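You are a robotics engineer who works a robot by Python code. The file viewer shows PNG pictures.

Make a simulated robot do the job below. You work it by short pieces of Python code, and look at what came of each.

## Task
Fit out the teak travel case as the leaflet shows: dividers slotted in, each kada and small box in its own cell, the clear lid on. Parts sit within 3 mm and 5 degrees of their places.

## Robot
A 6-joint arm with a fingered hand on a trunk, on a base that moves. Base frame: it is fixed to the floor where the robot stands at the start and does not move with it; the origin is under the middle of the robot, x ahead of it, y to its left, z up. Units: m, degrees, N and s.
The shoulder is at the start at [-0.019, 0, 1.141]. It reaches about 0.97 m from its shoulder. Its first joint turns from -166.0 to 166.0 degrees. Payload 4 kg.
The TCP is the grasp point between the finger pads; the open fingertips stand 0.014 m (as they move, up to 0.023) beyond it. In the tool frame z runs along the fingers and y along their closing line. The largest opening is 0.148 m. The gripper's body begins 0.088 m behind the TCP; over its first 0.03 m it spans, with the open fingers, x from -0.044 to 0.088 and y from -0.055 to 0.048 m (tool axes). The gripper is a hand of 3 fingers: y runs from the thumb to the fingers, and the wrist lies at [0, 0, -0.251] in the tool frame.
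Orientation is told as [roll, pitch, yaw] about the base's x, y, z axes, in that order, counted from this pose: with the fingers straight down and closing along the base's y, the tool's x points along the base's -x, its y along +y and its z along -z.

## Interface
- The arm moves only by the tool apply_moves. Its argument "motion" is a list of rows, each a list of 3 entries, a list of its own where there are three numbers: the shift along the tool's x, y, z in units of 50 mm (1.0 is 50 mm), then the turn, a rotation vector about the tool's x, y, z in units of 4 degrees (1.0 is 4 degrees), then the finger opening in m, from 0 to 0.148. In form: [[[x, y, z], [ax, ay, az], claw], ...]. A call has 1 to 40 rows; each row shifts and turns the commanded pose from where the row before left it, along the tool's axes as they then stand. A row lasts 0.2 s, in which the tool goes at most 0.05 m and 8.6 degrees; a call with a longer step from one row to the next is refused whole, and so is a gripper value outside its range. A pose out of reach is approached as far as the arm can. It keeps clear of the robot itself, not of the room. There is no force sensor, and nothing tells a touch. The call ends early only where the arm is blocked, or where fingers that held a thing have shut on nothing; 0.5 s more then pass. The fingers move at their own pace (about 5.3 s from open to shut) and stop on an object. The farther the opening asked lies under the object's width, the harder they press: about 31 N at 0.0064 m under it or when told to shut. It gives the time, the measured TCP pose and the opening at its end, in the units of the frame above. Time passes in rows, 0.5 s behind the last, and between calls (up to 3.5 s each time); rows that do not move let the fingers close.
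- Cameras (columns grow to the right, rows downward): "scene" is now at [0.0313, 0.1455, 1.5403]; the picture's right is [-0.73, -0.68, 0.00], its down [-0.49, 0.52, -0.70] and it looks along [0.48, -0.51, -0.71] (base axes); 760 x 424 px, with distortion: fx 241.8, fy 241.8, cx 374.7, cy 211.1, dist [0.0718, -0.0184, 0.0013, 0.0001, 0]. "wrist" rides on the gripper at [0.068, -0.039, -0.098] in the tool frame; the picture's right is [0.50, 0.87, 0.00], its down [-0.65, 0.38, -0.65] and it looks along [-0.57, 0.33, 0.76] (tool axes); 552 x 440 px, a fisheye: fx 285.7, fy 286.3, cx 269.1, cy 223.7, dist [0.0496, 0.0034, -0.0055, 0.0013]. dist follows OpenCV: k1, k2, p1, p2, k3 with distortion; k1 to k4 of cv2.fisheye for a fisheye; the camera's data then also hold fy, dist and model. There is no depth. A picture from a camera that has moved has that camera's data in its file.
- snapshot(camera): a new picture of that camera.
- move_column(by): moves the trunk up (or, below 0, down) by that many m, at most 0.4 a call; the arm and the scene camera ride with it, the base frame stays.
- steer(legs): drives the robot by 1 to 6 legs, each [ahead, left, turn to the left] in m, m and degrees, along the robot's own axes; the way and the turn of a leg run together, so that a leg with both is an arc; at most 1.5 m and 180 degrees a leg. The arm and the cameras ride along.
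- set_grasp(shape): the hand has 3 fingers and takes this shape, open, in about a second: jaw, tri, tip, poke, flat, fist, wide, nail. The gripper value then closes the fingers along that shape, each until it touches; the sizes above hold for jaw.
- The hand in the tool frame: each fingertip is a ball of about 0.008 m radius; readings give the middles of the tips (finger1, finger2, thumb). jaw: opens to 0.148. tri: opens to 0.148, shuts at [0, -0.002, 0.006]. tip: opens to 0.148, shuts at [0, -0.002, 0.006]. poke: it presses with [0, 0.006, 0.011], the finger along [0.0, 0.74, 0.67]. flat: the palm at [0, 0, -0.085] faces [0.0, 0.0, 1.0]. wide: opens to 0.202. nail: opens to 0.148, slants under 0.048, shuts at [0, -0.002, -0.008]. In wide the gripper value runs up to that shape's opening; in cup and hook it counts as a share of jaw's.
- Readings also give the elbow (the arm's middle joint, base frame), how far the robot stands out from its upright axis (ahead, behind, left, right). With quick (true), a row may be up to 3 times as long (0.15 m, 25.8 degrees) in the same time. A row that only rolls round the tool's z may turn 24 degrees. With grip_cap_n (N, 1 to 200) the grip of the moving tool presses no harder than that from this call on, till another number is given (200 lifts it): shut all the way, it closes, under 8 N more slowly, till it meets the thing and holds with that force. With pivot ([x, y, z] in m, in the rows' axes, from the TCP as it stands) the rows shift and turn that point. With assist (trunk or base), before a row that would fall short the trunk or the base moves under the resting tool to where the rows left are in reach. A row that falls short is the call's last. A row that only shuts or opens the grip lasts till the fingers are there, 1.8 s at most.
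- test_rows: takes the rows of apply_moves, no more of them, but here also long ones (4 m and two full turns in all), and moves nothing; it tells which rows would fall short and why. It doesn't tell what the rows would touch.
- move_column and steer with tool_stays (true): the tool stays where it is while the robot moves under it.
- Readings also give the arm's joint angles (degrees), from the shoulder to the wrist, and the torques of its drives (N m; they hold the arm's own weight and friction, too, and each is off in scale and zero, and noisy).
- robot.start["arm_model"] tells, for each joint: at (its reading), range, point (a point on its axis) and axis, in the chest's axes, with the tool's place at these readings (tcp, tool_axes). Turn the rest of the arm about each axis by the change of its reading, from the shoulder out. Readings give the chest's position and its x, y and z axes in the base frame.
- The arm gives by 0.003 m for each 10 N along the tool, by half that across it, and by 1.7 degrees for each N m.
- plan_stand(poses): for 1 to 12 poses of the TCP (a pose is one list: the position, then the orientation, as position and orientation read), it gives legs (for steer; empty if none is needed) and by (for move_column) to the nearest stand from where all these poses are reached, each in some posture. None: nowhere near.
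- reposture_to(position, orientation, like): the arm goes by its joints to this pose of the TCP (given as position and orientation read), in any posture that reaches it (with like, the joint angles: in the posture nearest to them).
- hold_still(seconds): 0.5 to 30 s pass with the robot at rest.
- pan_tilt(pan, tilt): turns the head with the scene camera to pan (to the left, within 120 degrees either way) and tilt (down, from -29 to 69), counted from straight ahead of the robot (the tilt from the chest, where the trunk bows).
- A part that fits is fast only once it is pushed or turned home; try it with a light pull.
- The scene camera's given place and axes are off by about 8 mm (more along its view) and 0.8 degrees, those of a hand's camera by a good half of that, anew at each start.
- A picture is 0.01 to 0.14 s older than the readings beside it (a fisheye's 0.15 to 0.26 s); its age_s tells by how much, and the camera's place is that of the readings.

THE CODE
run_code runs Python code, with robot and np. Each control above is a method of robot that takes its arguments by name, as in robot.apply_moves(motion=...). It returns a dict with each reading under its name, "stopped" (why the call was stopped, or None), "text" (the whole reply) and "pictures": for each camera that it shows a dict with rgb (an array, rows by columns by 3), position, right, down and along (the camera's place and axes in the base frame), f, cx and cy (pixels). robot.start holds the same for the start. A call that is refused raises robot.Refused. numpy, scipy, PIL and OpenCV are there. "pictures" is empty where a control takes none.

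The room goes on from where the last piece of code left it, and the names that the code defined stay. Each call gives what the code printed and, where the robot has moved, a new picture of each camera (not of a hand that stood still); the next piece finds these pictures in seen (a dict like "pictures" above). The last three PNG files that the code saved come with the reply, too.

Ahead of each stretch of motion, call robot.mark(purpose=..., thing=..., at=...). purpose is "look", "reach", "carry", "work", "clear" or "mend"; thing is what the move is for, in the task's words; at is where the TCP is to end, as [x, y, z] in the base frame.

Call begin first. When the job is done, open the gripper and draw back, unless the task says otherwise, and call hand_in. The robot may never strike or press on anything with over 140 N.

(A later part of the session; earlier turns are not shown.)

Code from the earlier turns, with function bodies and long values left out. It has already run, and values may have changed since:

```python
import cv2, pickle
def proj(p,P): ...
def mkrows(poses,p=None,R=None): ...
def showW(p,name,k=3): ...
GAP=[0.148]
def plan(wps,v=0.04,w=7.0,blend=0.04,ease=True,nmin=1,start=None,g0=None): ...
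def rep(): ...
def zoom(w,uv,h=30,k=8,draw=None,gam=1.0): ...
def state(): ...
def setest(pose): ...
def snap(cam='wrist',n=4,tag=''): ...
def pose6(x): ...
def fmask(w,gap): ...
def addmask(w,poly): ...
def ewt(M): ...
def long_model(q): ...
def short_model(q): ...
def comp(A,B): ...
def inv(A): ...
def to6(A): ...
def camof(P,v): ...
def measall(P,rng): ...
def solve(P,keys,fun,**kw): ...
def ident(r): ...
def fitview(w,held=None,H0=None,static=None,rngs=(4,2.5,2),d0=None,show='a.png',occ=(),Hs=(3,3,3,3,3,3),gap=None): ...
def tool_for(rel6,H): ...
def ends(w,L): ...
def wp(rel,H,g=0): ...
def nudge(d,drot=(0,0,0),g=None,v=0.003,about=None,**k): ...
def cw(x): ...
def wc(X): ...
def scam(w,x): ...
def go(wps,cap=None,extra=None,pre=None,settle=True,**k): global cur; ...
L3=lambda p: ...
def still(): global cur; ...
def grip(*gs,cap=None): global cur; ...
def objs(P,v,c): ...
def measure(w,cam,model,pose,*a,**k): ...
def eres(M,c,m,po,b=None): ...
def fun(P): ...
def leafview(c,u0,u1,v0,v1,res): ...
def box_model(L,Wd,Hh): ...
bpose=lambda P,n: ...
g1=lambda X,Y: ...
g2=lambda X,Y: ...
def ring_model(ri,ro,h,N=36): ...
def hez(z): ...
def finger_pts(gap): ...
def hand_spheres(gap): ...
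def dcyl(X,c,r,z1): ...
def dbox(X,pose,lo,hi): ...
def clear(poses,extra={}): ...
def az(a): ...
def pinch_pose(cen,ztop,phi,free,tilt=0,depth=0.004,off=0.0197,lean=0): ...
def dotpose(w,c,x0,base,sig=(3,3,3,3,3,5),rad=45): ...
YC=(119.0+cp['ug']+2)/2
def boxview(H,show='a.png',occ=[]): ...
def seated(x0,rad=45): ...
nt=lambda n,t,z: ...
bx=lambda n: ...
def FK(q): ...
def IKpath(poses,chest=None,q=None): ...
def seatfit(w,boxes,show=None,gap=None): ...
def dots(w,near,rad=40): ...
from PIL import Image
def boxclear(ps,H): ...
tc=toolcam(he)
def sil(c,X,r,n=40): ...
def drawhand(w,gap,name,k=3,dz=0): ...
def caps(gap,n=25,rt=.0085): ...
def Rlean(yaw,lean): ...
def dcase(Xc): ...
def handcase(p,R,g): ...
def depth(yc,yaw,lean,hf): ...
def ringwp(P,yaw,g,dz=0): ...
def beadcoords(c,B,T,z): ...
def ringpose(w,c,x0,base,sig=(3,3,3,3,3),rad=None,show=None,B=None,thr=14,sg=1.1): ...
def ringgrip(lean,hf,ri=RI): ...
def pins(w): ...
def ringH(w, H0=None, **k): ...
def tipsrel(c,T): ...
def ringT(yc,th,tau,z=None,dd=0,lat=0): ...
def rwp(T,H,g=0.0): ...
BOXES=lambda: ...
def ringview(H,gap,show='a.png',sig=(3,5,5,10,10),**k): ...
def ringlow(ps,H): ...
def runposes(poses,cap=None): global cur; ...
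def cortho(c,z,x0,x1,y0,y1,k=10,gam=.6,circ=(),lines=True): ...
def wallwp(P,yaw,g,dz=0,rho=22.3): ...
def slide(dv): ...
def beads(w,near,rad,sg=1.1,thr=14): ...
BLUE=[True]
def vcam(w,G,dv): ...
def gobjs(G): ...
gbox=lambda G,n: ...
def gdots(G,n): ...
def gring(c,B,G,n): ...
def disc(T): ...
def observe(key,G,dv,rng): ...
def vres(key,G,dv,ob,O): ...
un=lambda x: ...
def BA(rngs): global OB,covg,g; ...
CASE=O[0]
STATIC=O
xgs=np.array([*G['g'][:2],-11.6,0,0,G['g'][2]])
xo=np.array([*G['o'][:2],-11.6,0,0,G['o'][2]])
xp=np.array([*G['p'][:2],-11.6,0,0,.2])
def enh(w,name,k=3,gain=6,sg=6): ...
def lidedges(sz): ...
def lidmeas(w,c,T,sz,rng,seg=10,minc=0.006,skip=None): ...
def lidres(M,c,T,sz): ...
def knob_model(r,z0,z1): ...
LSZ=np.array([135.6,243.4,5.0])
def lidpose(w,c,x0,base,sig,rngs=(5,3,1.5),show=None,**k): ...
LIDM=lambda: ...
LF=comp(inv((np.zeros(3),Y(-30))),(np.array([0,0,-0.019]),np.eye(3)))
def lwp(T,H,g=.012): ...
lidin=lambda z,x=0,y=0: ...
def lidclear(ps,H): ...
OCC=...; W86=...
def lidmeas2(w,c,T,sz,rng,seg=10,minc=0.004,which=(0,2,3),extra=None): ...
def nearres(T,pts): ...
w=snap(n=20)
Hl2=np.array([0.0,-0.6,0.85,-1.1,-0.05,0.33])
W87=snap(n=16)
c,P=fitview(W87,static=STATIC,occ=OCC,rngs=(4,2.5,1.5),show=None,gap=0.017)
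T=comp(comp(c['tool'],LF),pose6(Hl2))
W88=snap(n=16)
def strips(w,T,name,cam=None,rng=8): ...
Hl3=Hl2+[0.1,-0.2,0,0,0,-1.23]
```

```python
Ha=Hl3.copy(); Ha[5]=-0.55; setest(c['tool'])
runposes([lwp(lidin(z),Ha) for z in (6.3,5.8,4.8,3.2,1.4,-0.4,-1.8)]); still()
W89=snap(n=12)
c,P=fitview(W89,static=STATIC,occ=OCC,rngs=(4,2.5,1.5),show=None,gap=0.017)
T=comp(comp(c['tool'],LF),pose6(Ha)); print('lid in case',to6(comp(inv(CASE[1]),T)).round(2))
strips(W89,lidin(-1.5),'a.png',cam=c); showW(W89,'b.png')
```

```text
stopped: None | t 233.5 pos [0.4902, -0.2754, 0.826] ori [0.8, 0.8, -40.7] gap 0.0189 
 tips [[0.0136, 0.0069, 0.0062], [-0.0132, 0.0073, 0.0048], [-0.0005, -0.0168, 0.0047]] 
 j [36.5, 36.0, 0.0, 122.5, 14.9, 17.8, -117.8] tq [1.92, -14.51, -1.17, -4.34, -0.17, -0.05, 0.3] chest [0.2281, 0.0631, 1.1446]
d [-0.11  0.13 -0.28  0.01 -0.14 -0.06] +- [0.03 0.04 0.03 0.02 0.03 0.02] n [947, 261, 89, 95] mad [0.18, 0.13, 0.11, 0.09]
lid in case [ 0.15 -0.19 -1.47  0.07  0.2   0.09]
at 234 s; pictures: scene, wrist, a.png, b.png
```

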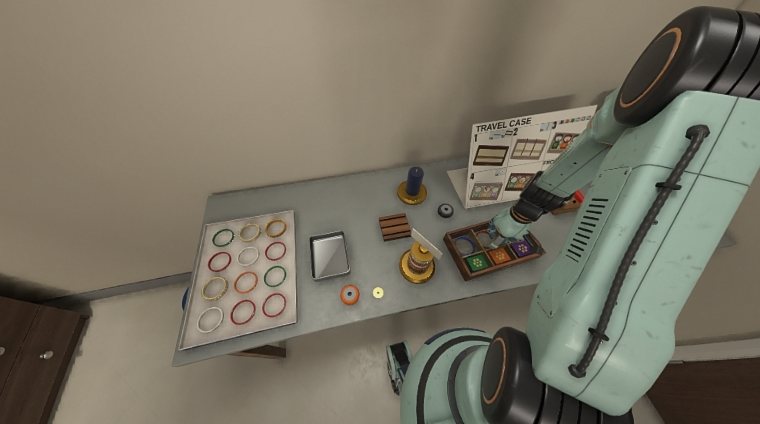

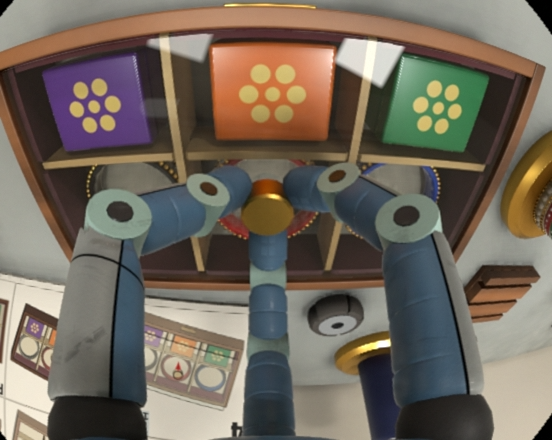

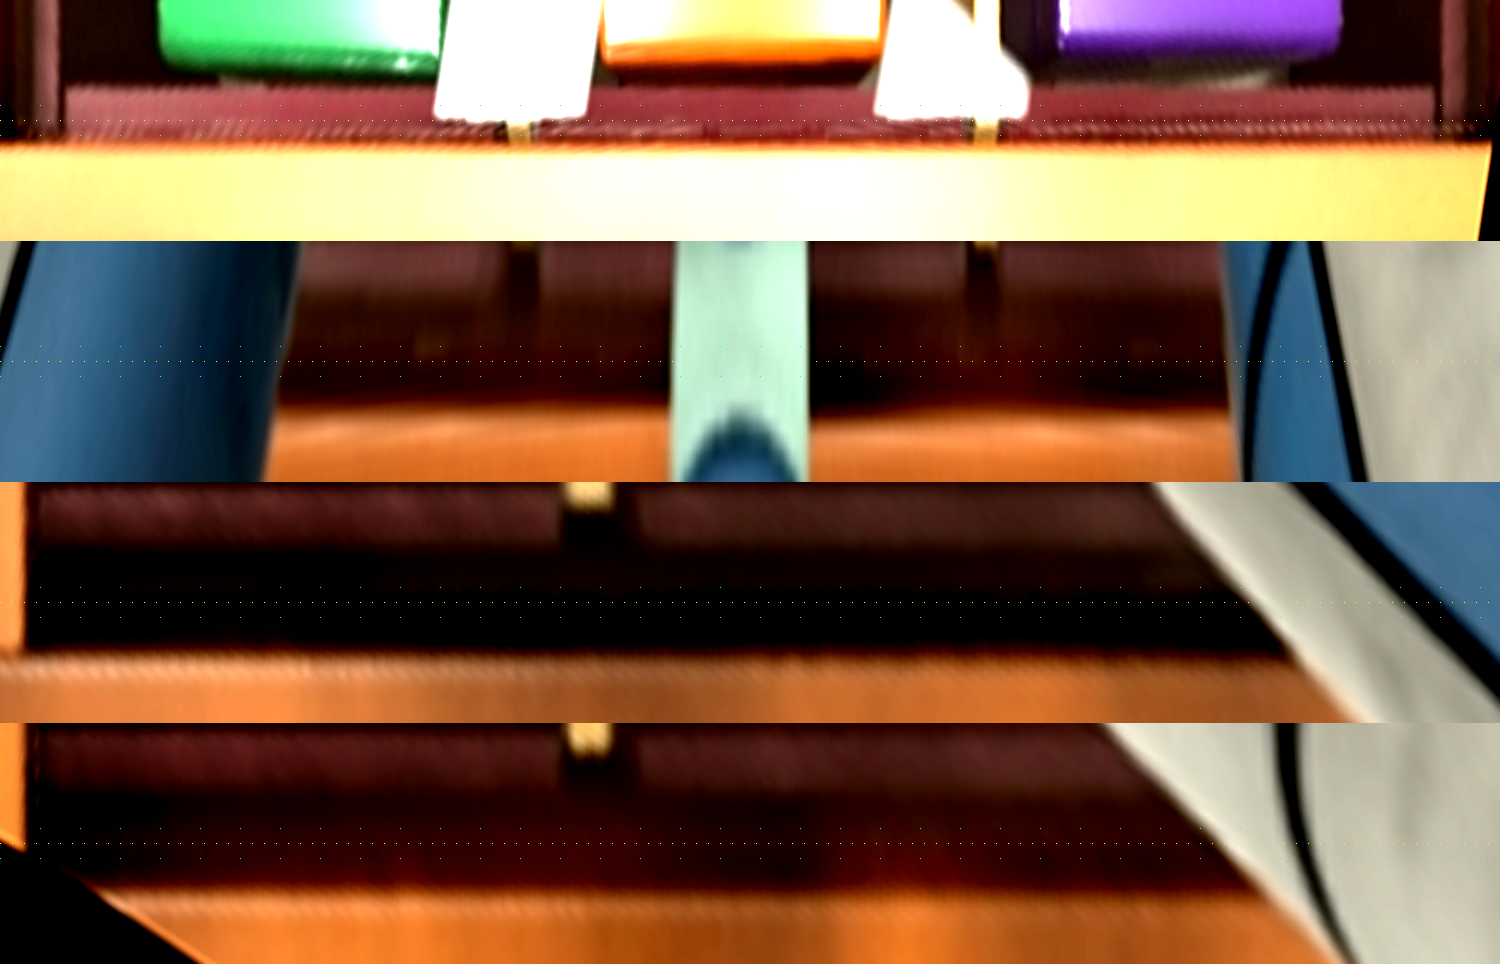

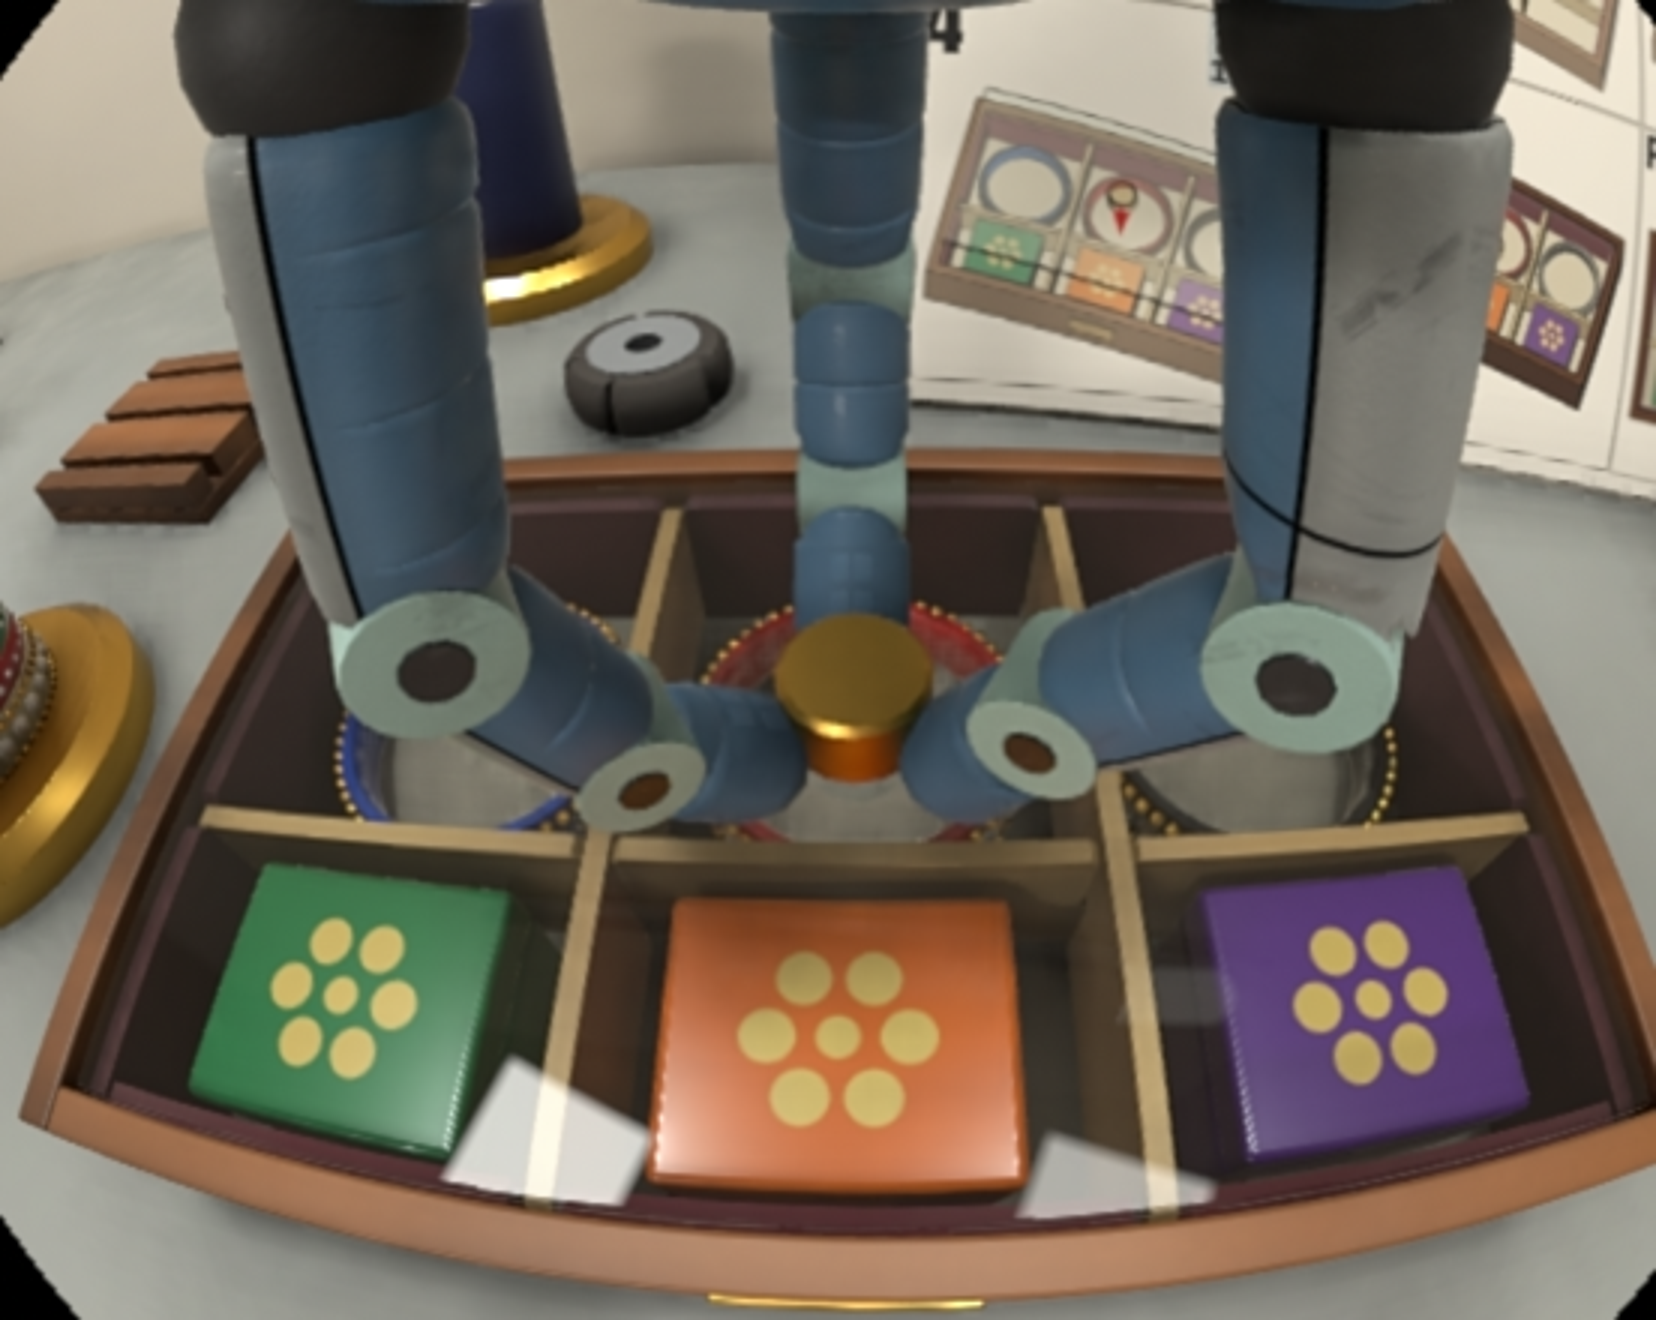

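```python
setest(c['tool']); p,R=state(); p_seat=p.copy()
robot.mark(purpose='work',thing='clear lid',at=L3(p+[0,0,-0.002]))
runposes([(p+[0,0,-0.001*i],R,.012) for i in (1,2,2.8)]); still()
W90=snap(n=6)
c,P=fitview(W90,static=STATIC,occ=OCC,rngs=(4,2.5,1.5),show=None,gap=0.017)
T=comp(comp(c['tool'],LF),pose6(Ha)); print('lid in case by hand',to6(comp(inv(CASE[1]),T)).round(2))
def knobzoom(w,c,z):
    T=lidin(z); t=np.linspace(0,2*np.pi,60); cir=lambda r,z:proj(c,np.c_[r*np.cos(t),r*np.sin(t),z+0*t]/1000@T[1].T+T[0])
    return zoom(w,cir(0,15)[0],h=36,k=8,draw=[(cir(11,20),(0,255,255)),(cir(11,9),(0,255,0))])
Image.fromarray(np.hstack([knobzoom(W89,W89['c'],-1.5),knobzoom(W90,c,-1.5)])).save('a.png')
```

```text
stopped: None | t 234.7 pos [0.4901, -0.2754, 0.8256] ori [0.8, 0.8, -40.7] gap 0.0189 
 tips [[0.0136, 0.0069, 0.0062], [-0.0132, 0.0073, 0.0048], [-0.0005, -0.0168, 0.0047]] 
 j [36.5, 36.1, 0.0, 122.5, 14.9, 17.7, -117.9] tq [1.04, -12.8, -0.64, -3.84, -0.03, -0.12, 0.13] chest [0.228, 0.0633, 1.1446]
d [-0.14  0.12 -0.25 -0.03 -0.15 -0.06] +- [0.03 0.04 0.03 0.02 0.03 0.02] n [945, 263, 90, 96] mad [0.18, 0.13, 0.09, 0.13]
lid in case by hand [ 0.15 -0.23 -1.92  0.02  0.17  0.09]
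at 235 s; pictures: scene, wrist, a.png
```

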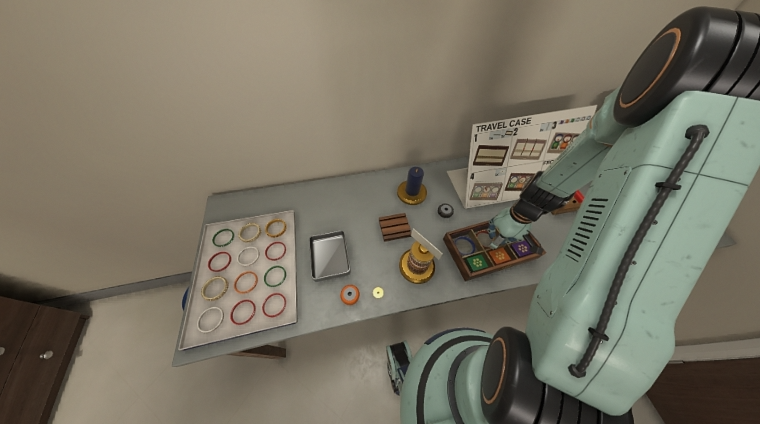

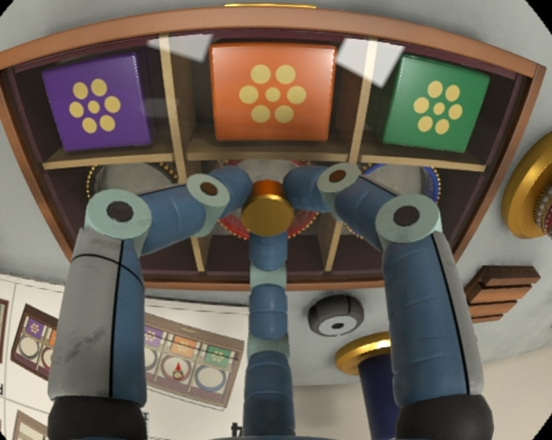

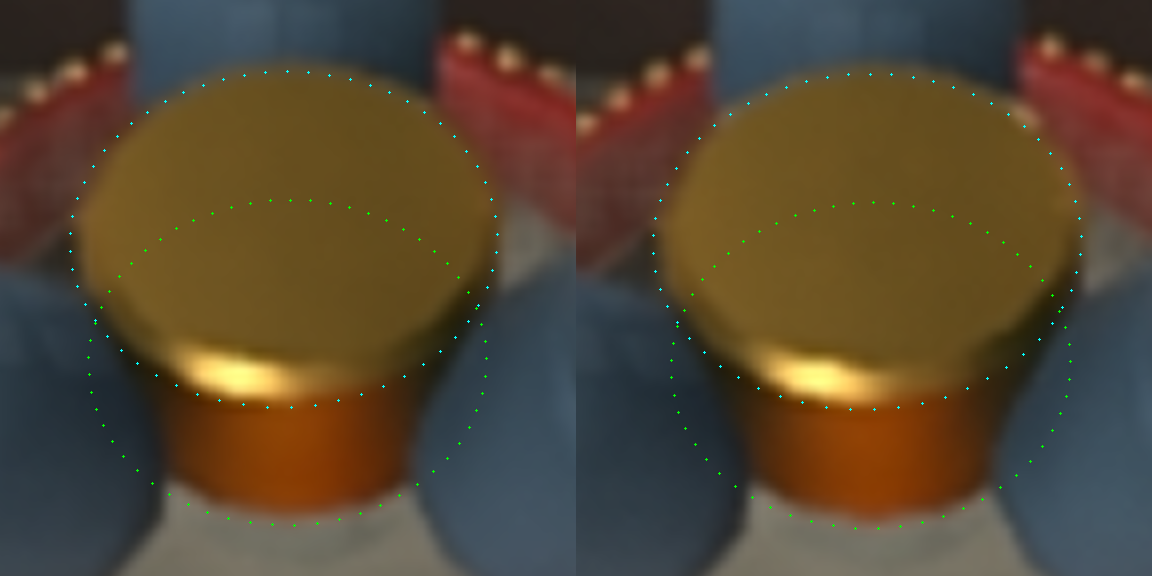

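```python
pe=np.array([0.45,-0.37,0.96])
robot.mark(purpose='clear',thing='clear lid',at=L3(pe))
setest((p_seat+[0,0,-0.0028],R))
p1=p_seat+[0,0,-0.0004]
ps=[(p1,R,.012),(p1,R,.034)]+plan([(p1+[0,0,0.05],R,.055),(pe,R,.10)],v=[0.014,0.03],blend=0.02,start=(p1,R),g0=.034)
print(len(ps),clear(ps))
rows=mkrows(ps); rows[1][0]=[0,0,0]; rows[1][1]=[0,0,0]
t=robot.test_rows(motion=rows)
if not t.get('would fall short'):
    cur=robot.apply_moves(motion=rows); GAP[0]=.10; rep(); still()
    W91=snap(n=12)
    c,P=fitview(W91,static=STATIC,occ=OCC,rngs=(5,3,1.5),show=None,gap=cur['finger_gap'])
    showW(W91,'a.png')
    S3=snap('scene',n=10)
    Image.fromarray(S3['rgb'][90:330,290:680]).resize((1560,960),Image.LANCZOS).save('b.png')
    Image.fromarray(cortho(c,-1.5,-90,90,-145,145,5,gam=.7,lines=False)).save('c.png')
else: print(t['text'])
```

```text
12 {}
stopped: None | t 238.8 pos [0.4498, -0.369, 0.9603] ori [0.8, 0.7, -40.7] gap 0.099 
 tips [[0.0499, 0.0287, 0.0062], [-0.0503, 0.0289, 0.0066], [-0.0001, -0.0588, 0.0059]] 
 j [48.5, 24.9, 0.0, 110.1, 8.0, 41.9, -121.6] tq [2.24, -13.52, -1.06, -6.59, -0.21, -0.09, 0.31] chest [0.2281, 0.0632, 1.1446]
d [ 0.42  0.48  0.13 -0.02 -0.18 -0.07] +- [0.24 0.2  0.22 0.06 0.09 0.03] n [698, 138, 80, 38] mad [0.22, 0.1, 0.07, 0.09]
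at 239 s; pictures: scene, wrist, a.png, b.png, c.png
```

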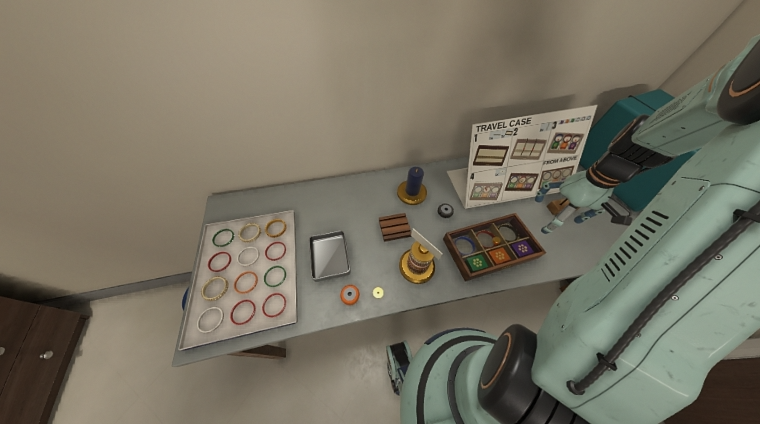

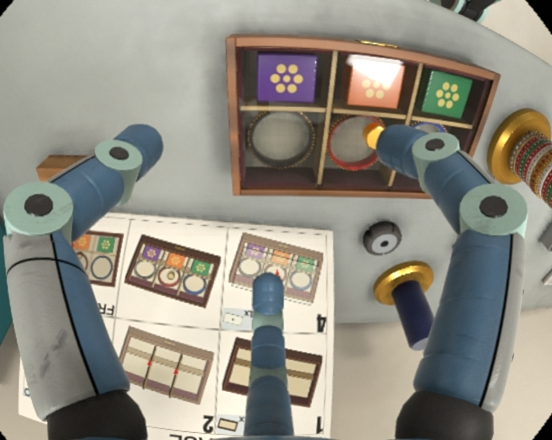

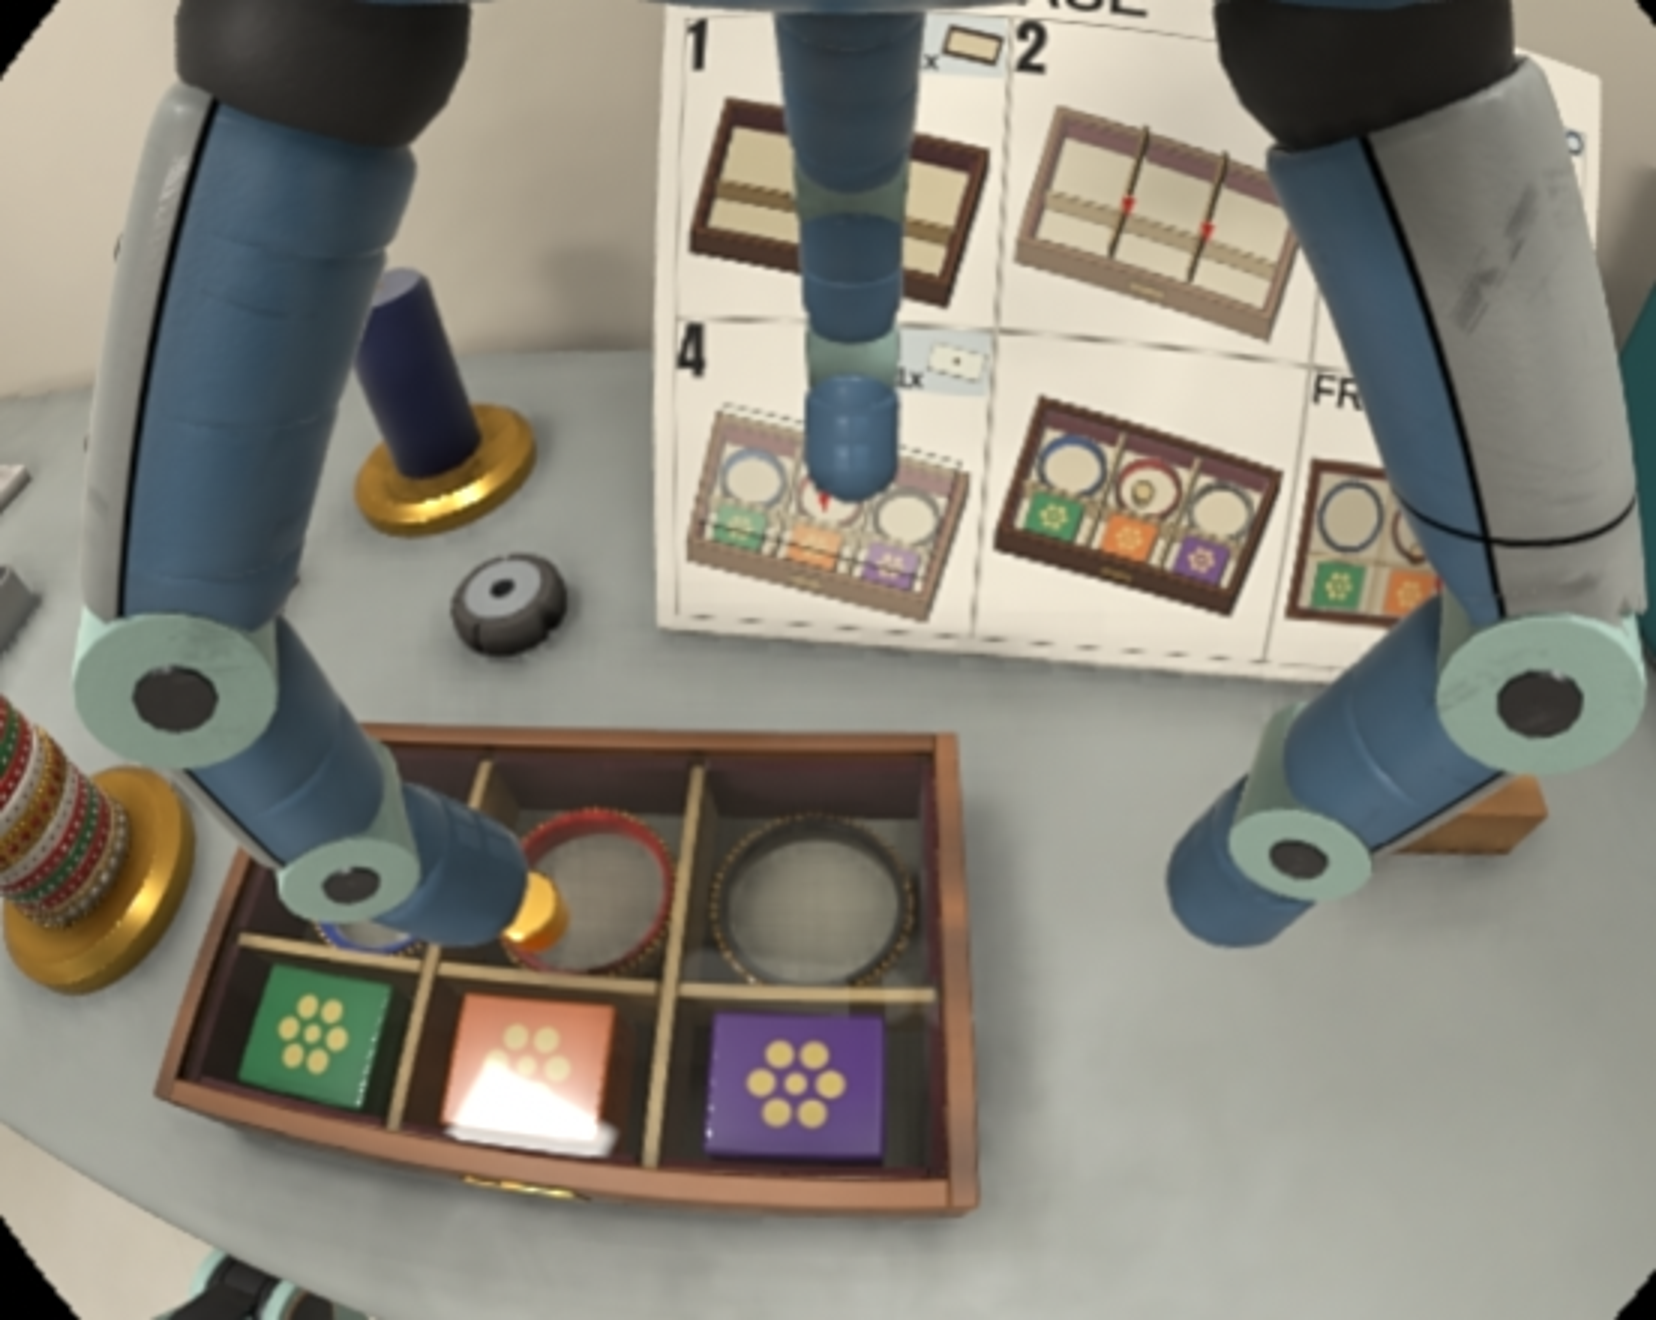

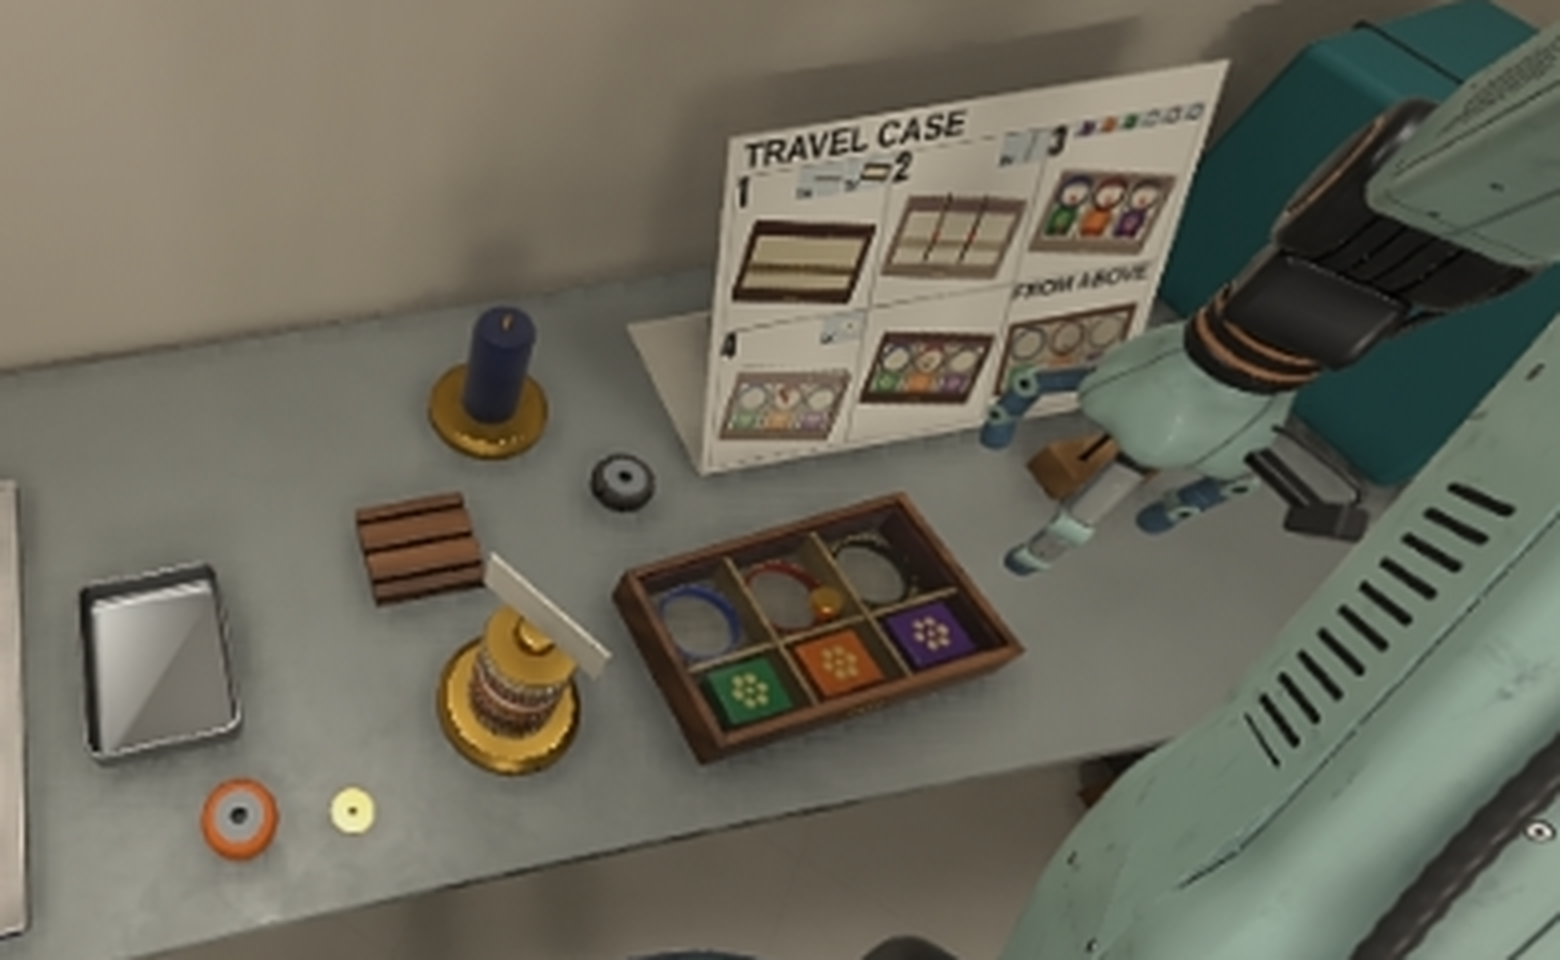

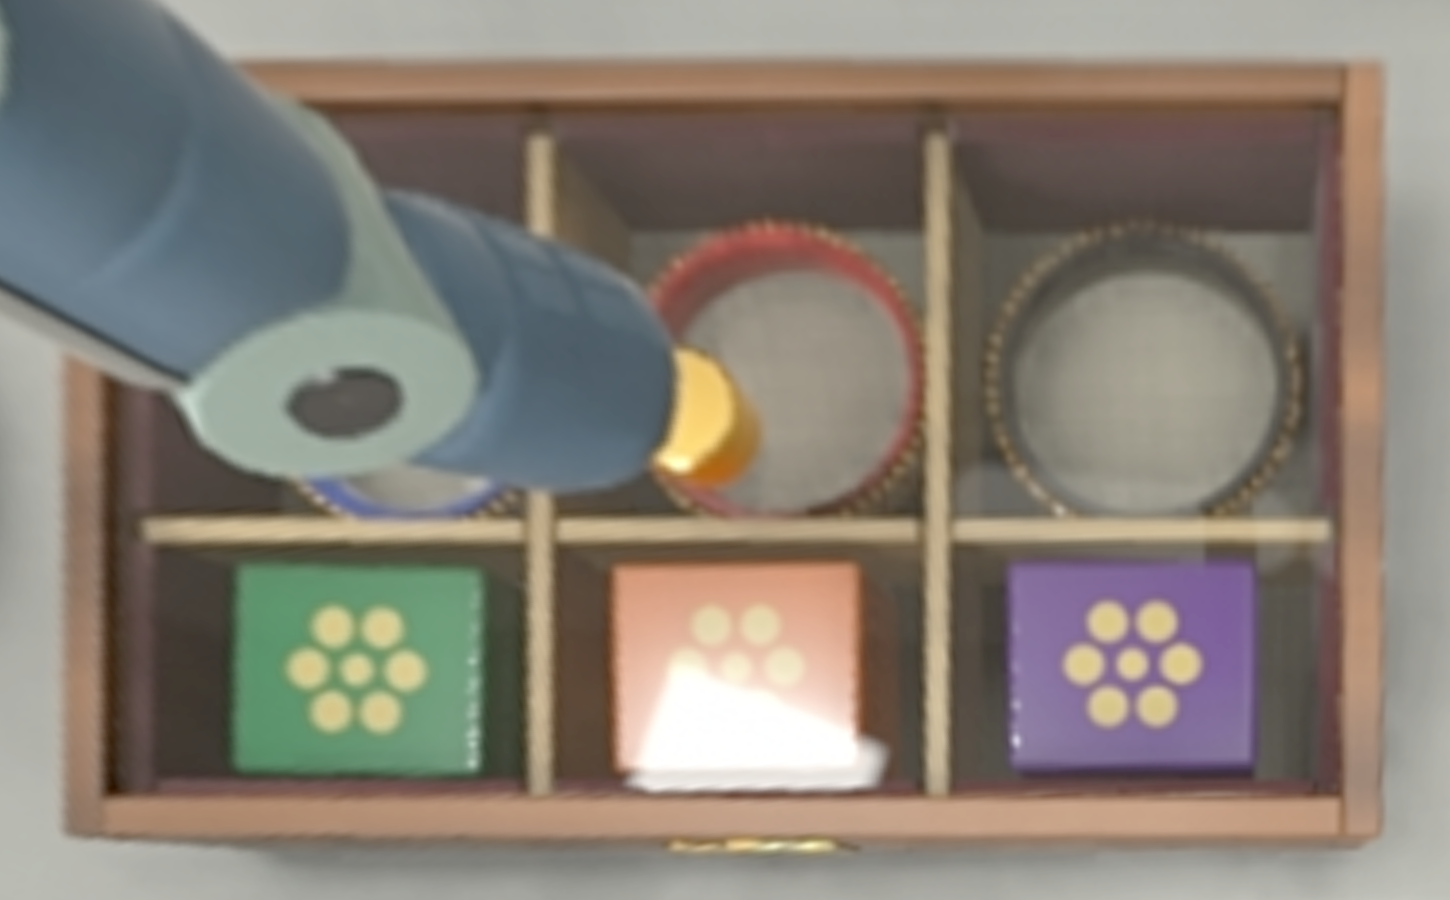

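```python
BLUE[0]=False; RB=33.75
for n,y in (('red',0),('black',-YC)):
    print(n,end=' '); ringpose(W91,c,[26.2,y,-26.6,0,0],CASE[1],sig=(3,3,.1,.05,.05),thr=8,sg=.8)
BLUE[0]=True; RB=34.1
print('blue',end=' '); ringpose(W90,W90['c'],[26.2,YC,-26.6,0,0],CASE[1],sig=(3,3,.1,.05,.05),thr=10)
for n,x0_ in (('green',xgs),('orange',xo),('purple',xp)):
    x0_=np.array(x0_); x0_[2]=-11.2; print(n,end=' '); dotpose(W90,W90['c'],x0_,CASE[1],sig=(5,5,.15,.1,.1,8),rad=35)
Image.fromarray(knobzoom(W91,c,-1.5)).save('a.png')
```

```text
red beads 12 / 45 rms 0.21 ring [ 25.96   0.08 -26.58   0.    -0.01] +- [0.07 0.08 0.1  0.05 0.05]
black beads 21 / 45 rms 0.25 ring [ 25.88 -81.53 -26.58  -0.    -0.01] +- [0.07 0.05 0.1  0.05 0.05]
blue beads 13 / 49 rms 0.22 ring [ 25.94  80.85 -26.58   0.02  -0.  ] +- [0.1  0.09 0.09 0.05 0.05]
green dots 7 res px 0.15 pose [-41.92  80.61 -11.22   0.    -0.01  -1.1 ] +- [0.04 0.1  0.14 0.1  0.1  0.15]
orange dots 7 res px 0.15 pose [-41.46   1.76 -11.22   0.01  -0.01 180.57] +- [0.04 0.02 0.13 0.1  0.1  0.13]
purple dots 7 res px 0.16999999999999998 pose [-40.74 -80.63 -11.27   0.    -0.     0.11] +- [0.05 0.1  0.16 0.1  0.1  0.15]
at 239 s; pictures: a.png
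```

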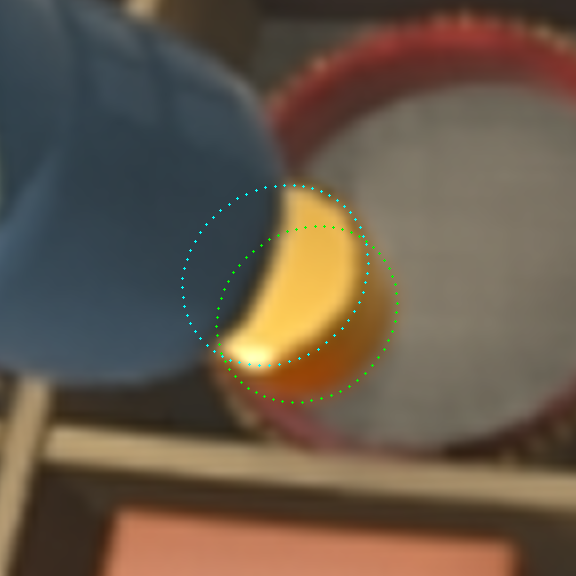

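Request:
hand_in()

```text
Handed in.
```

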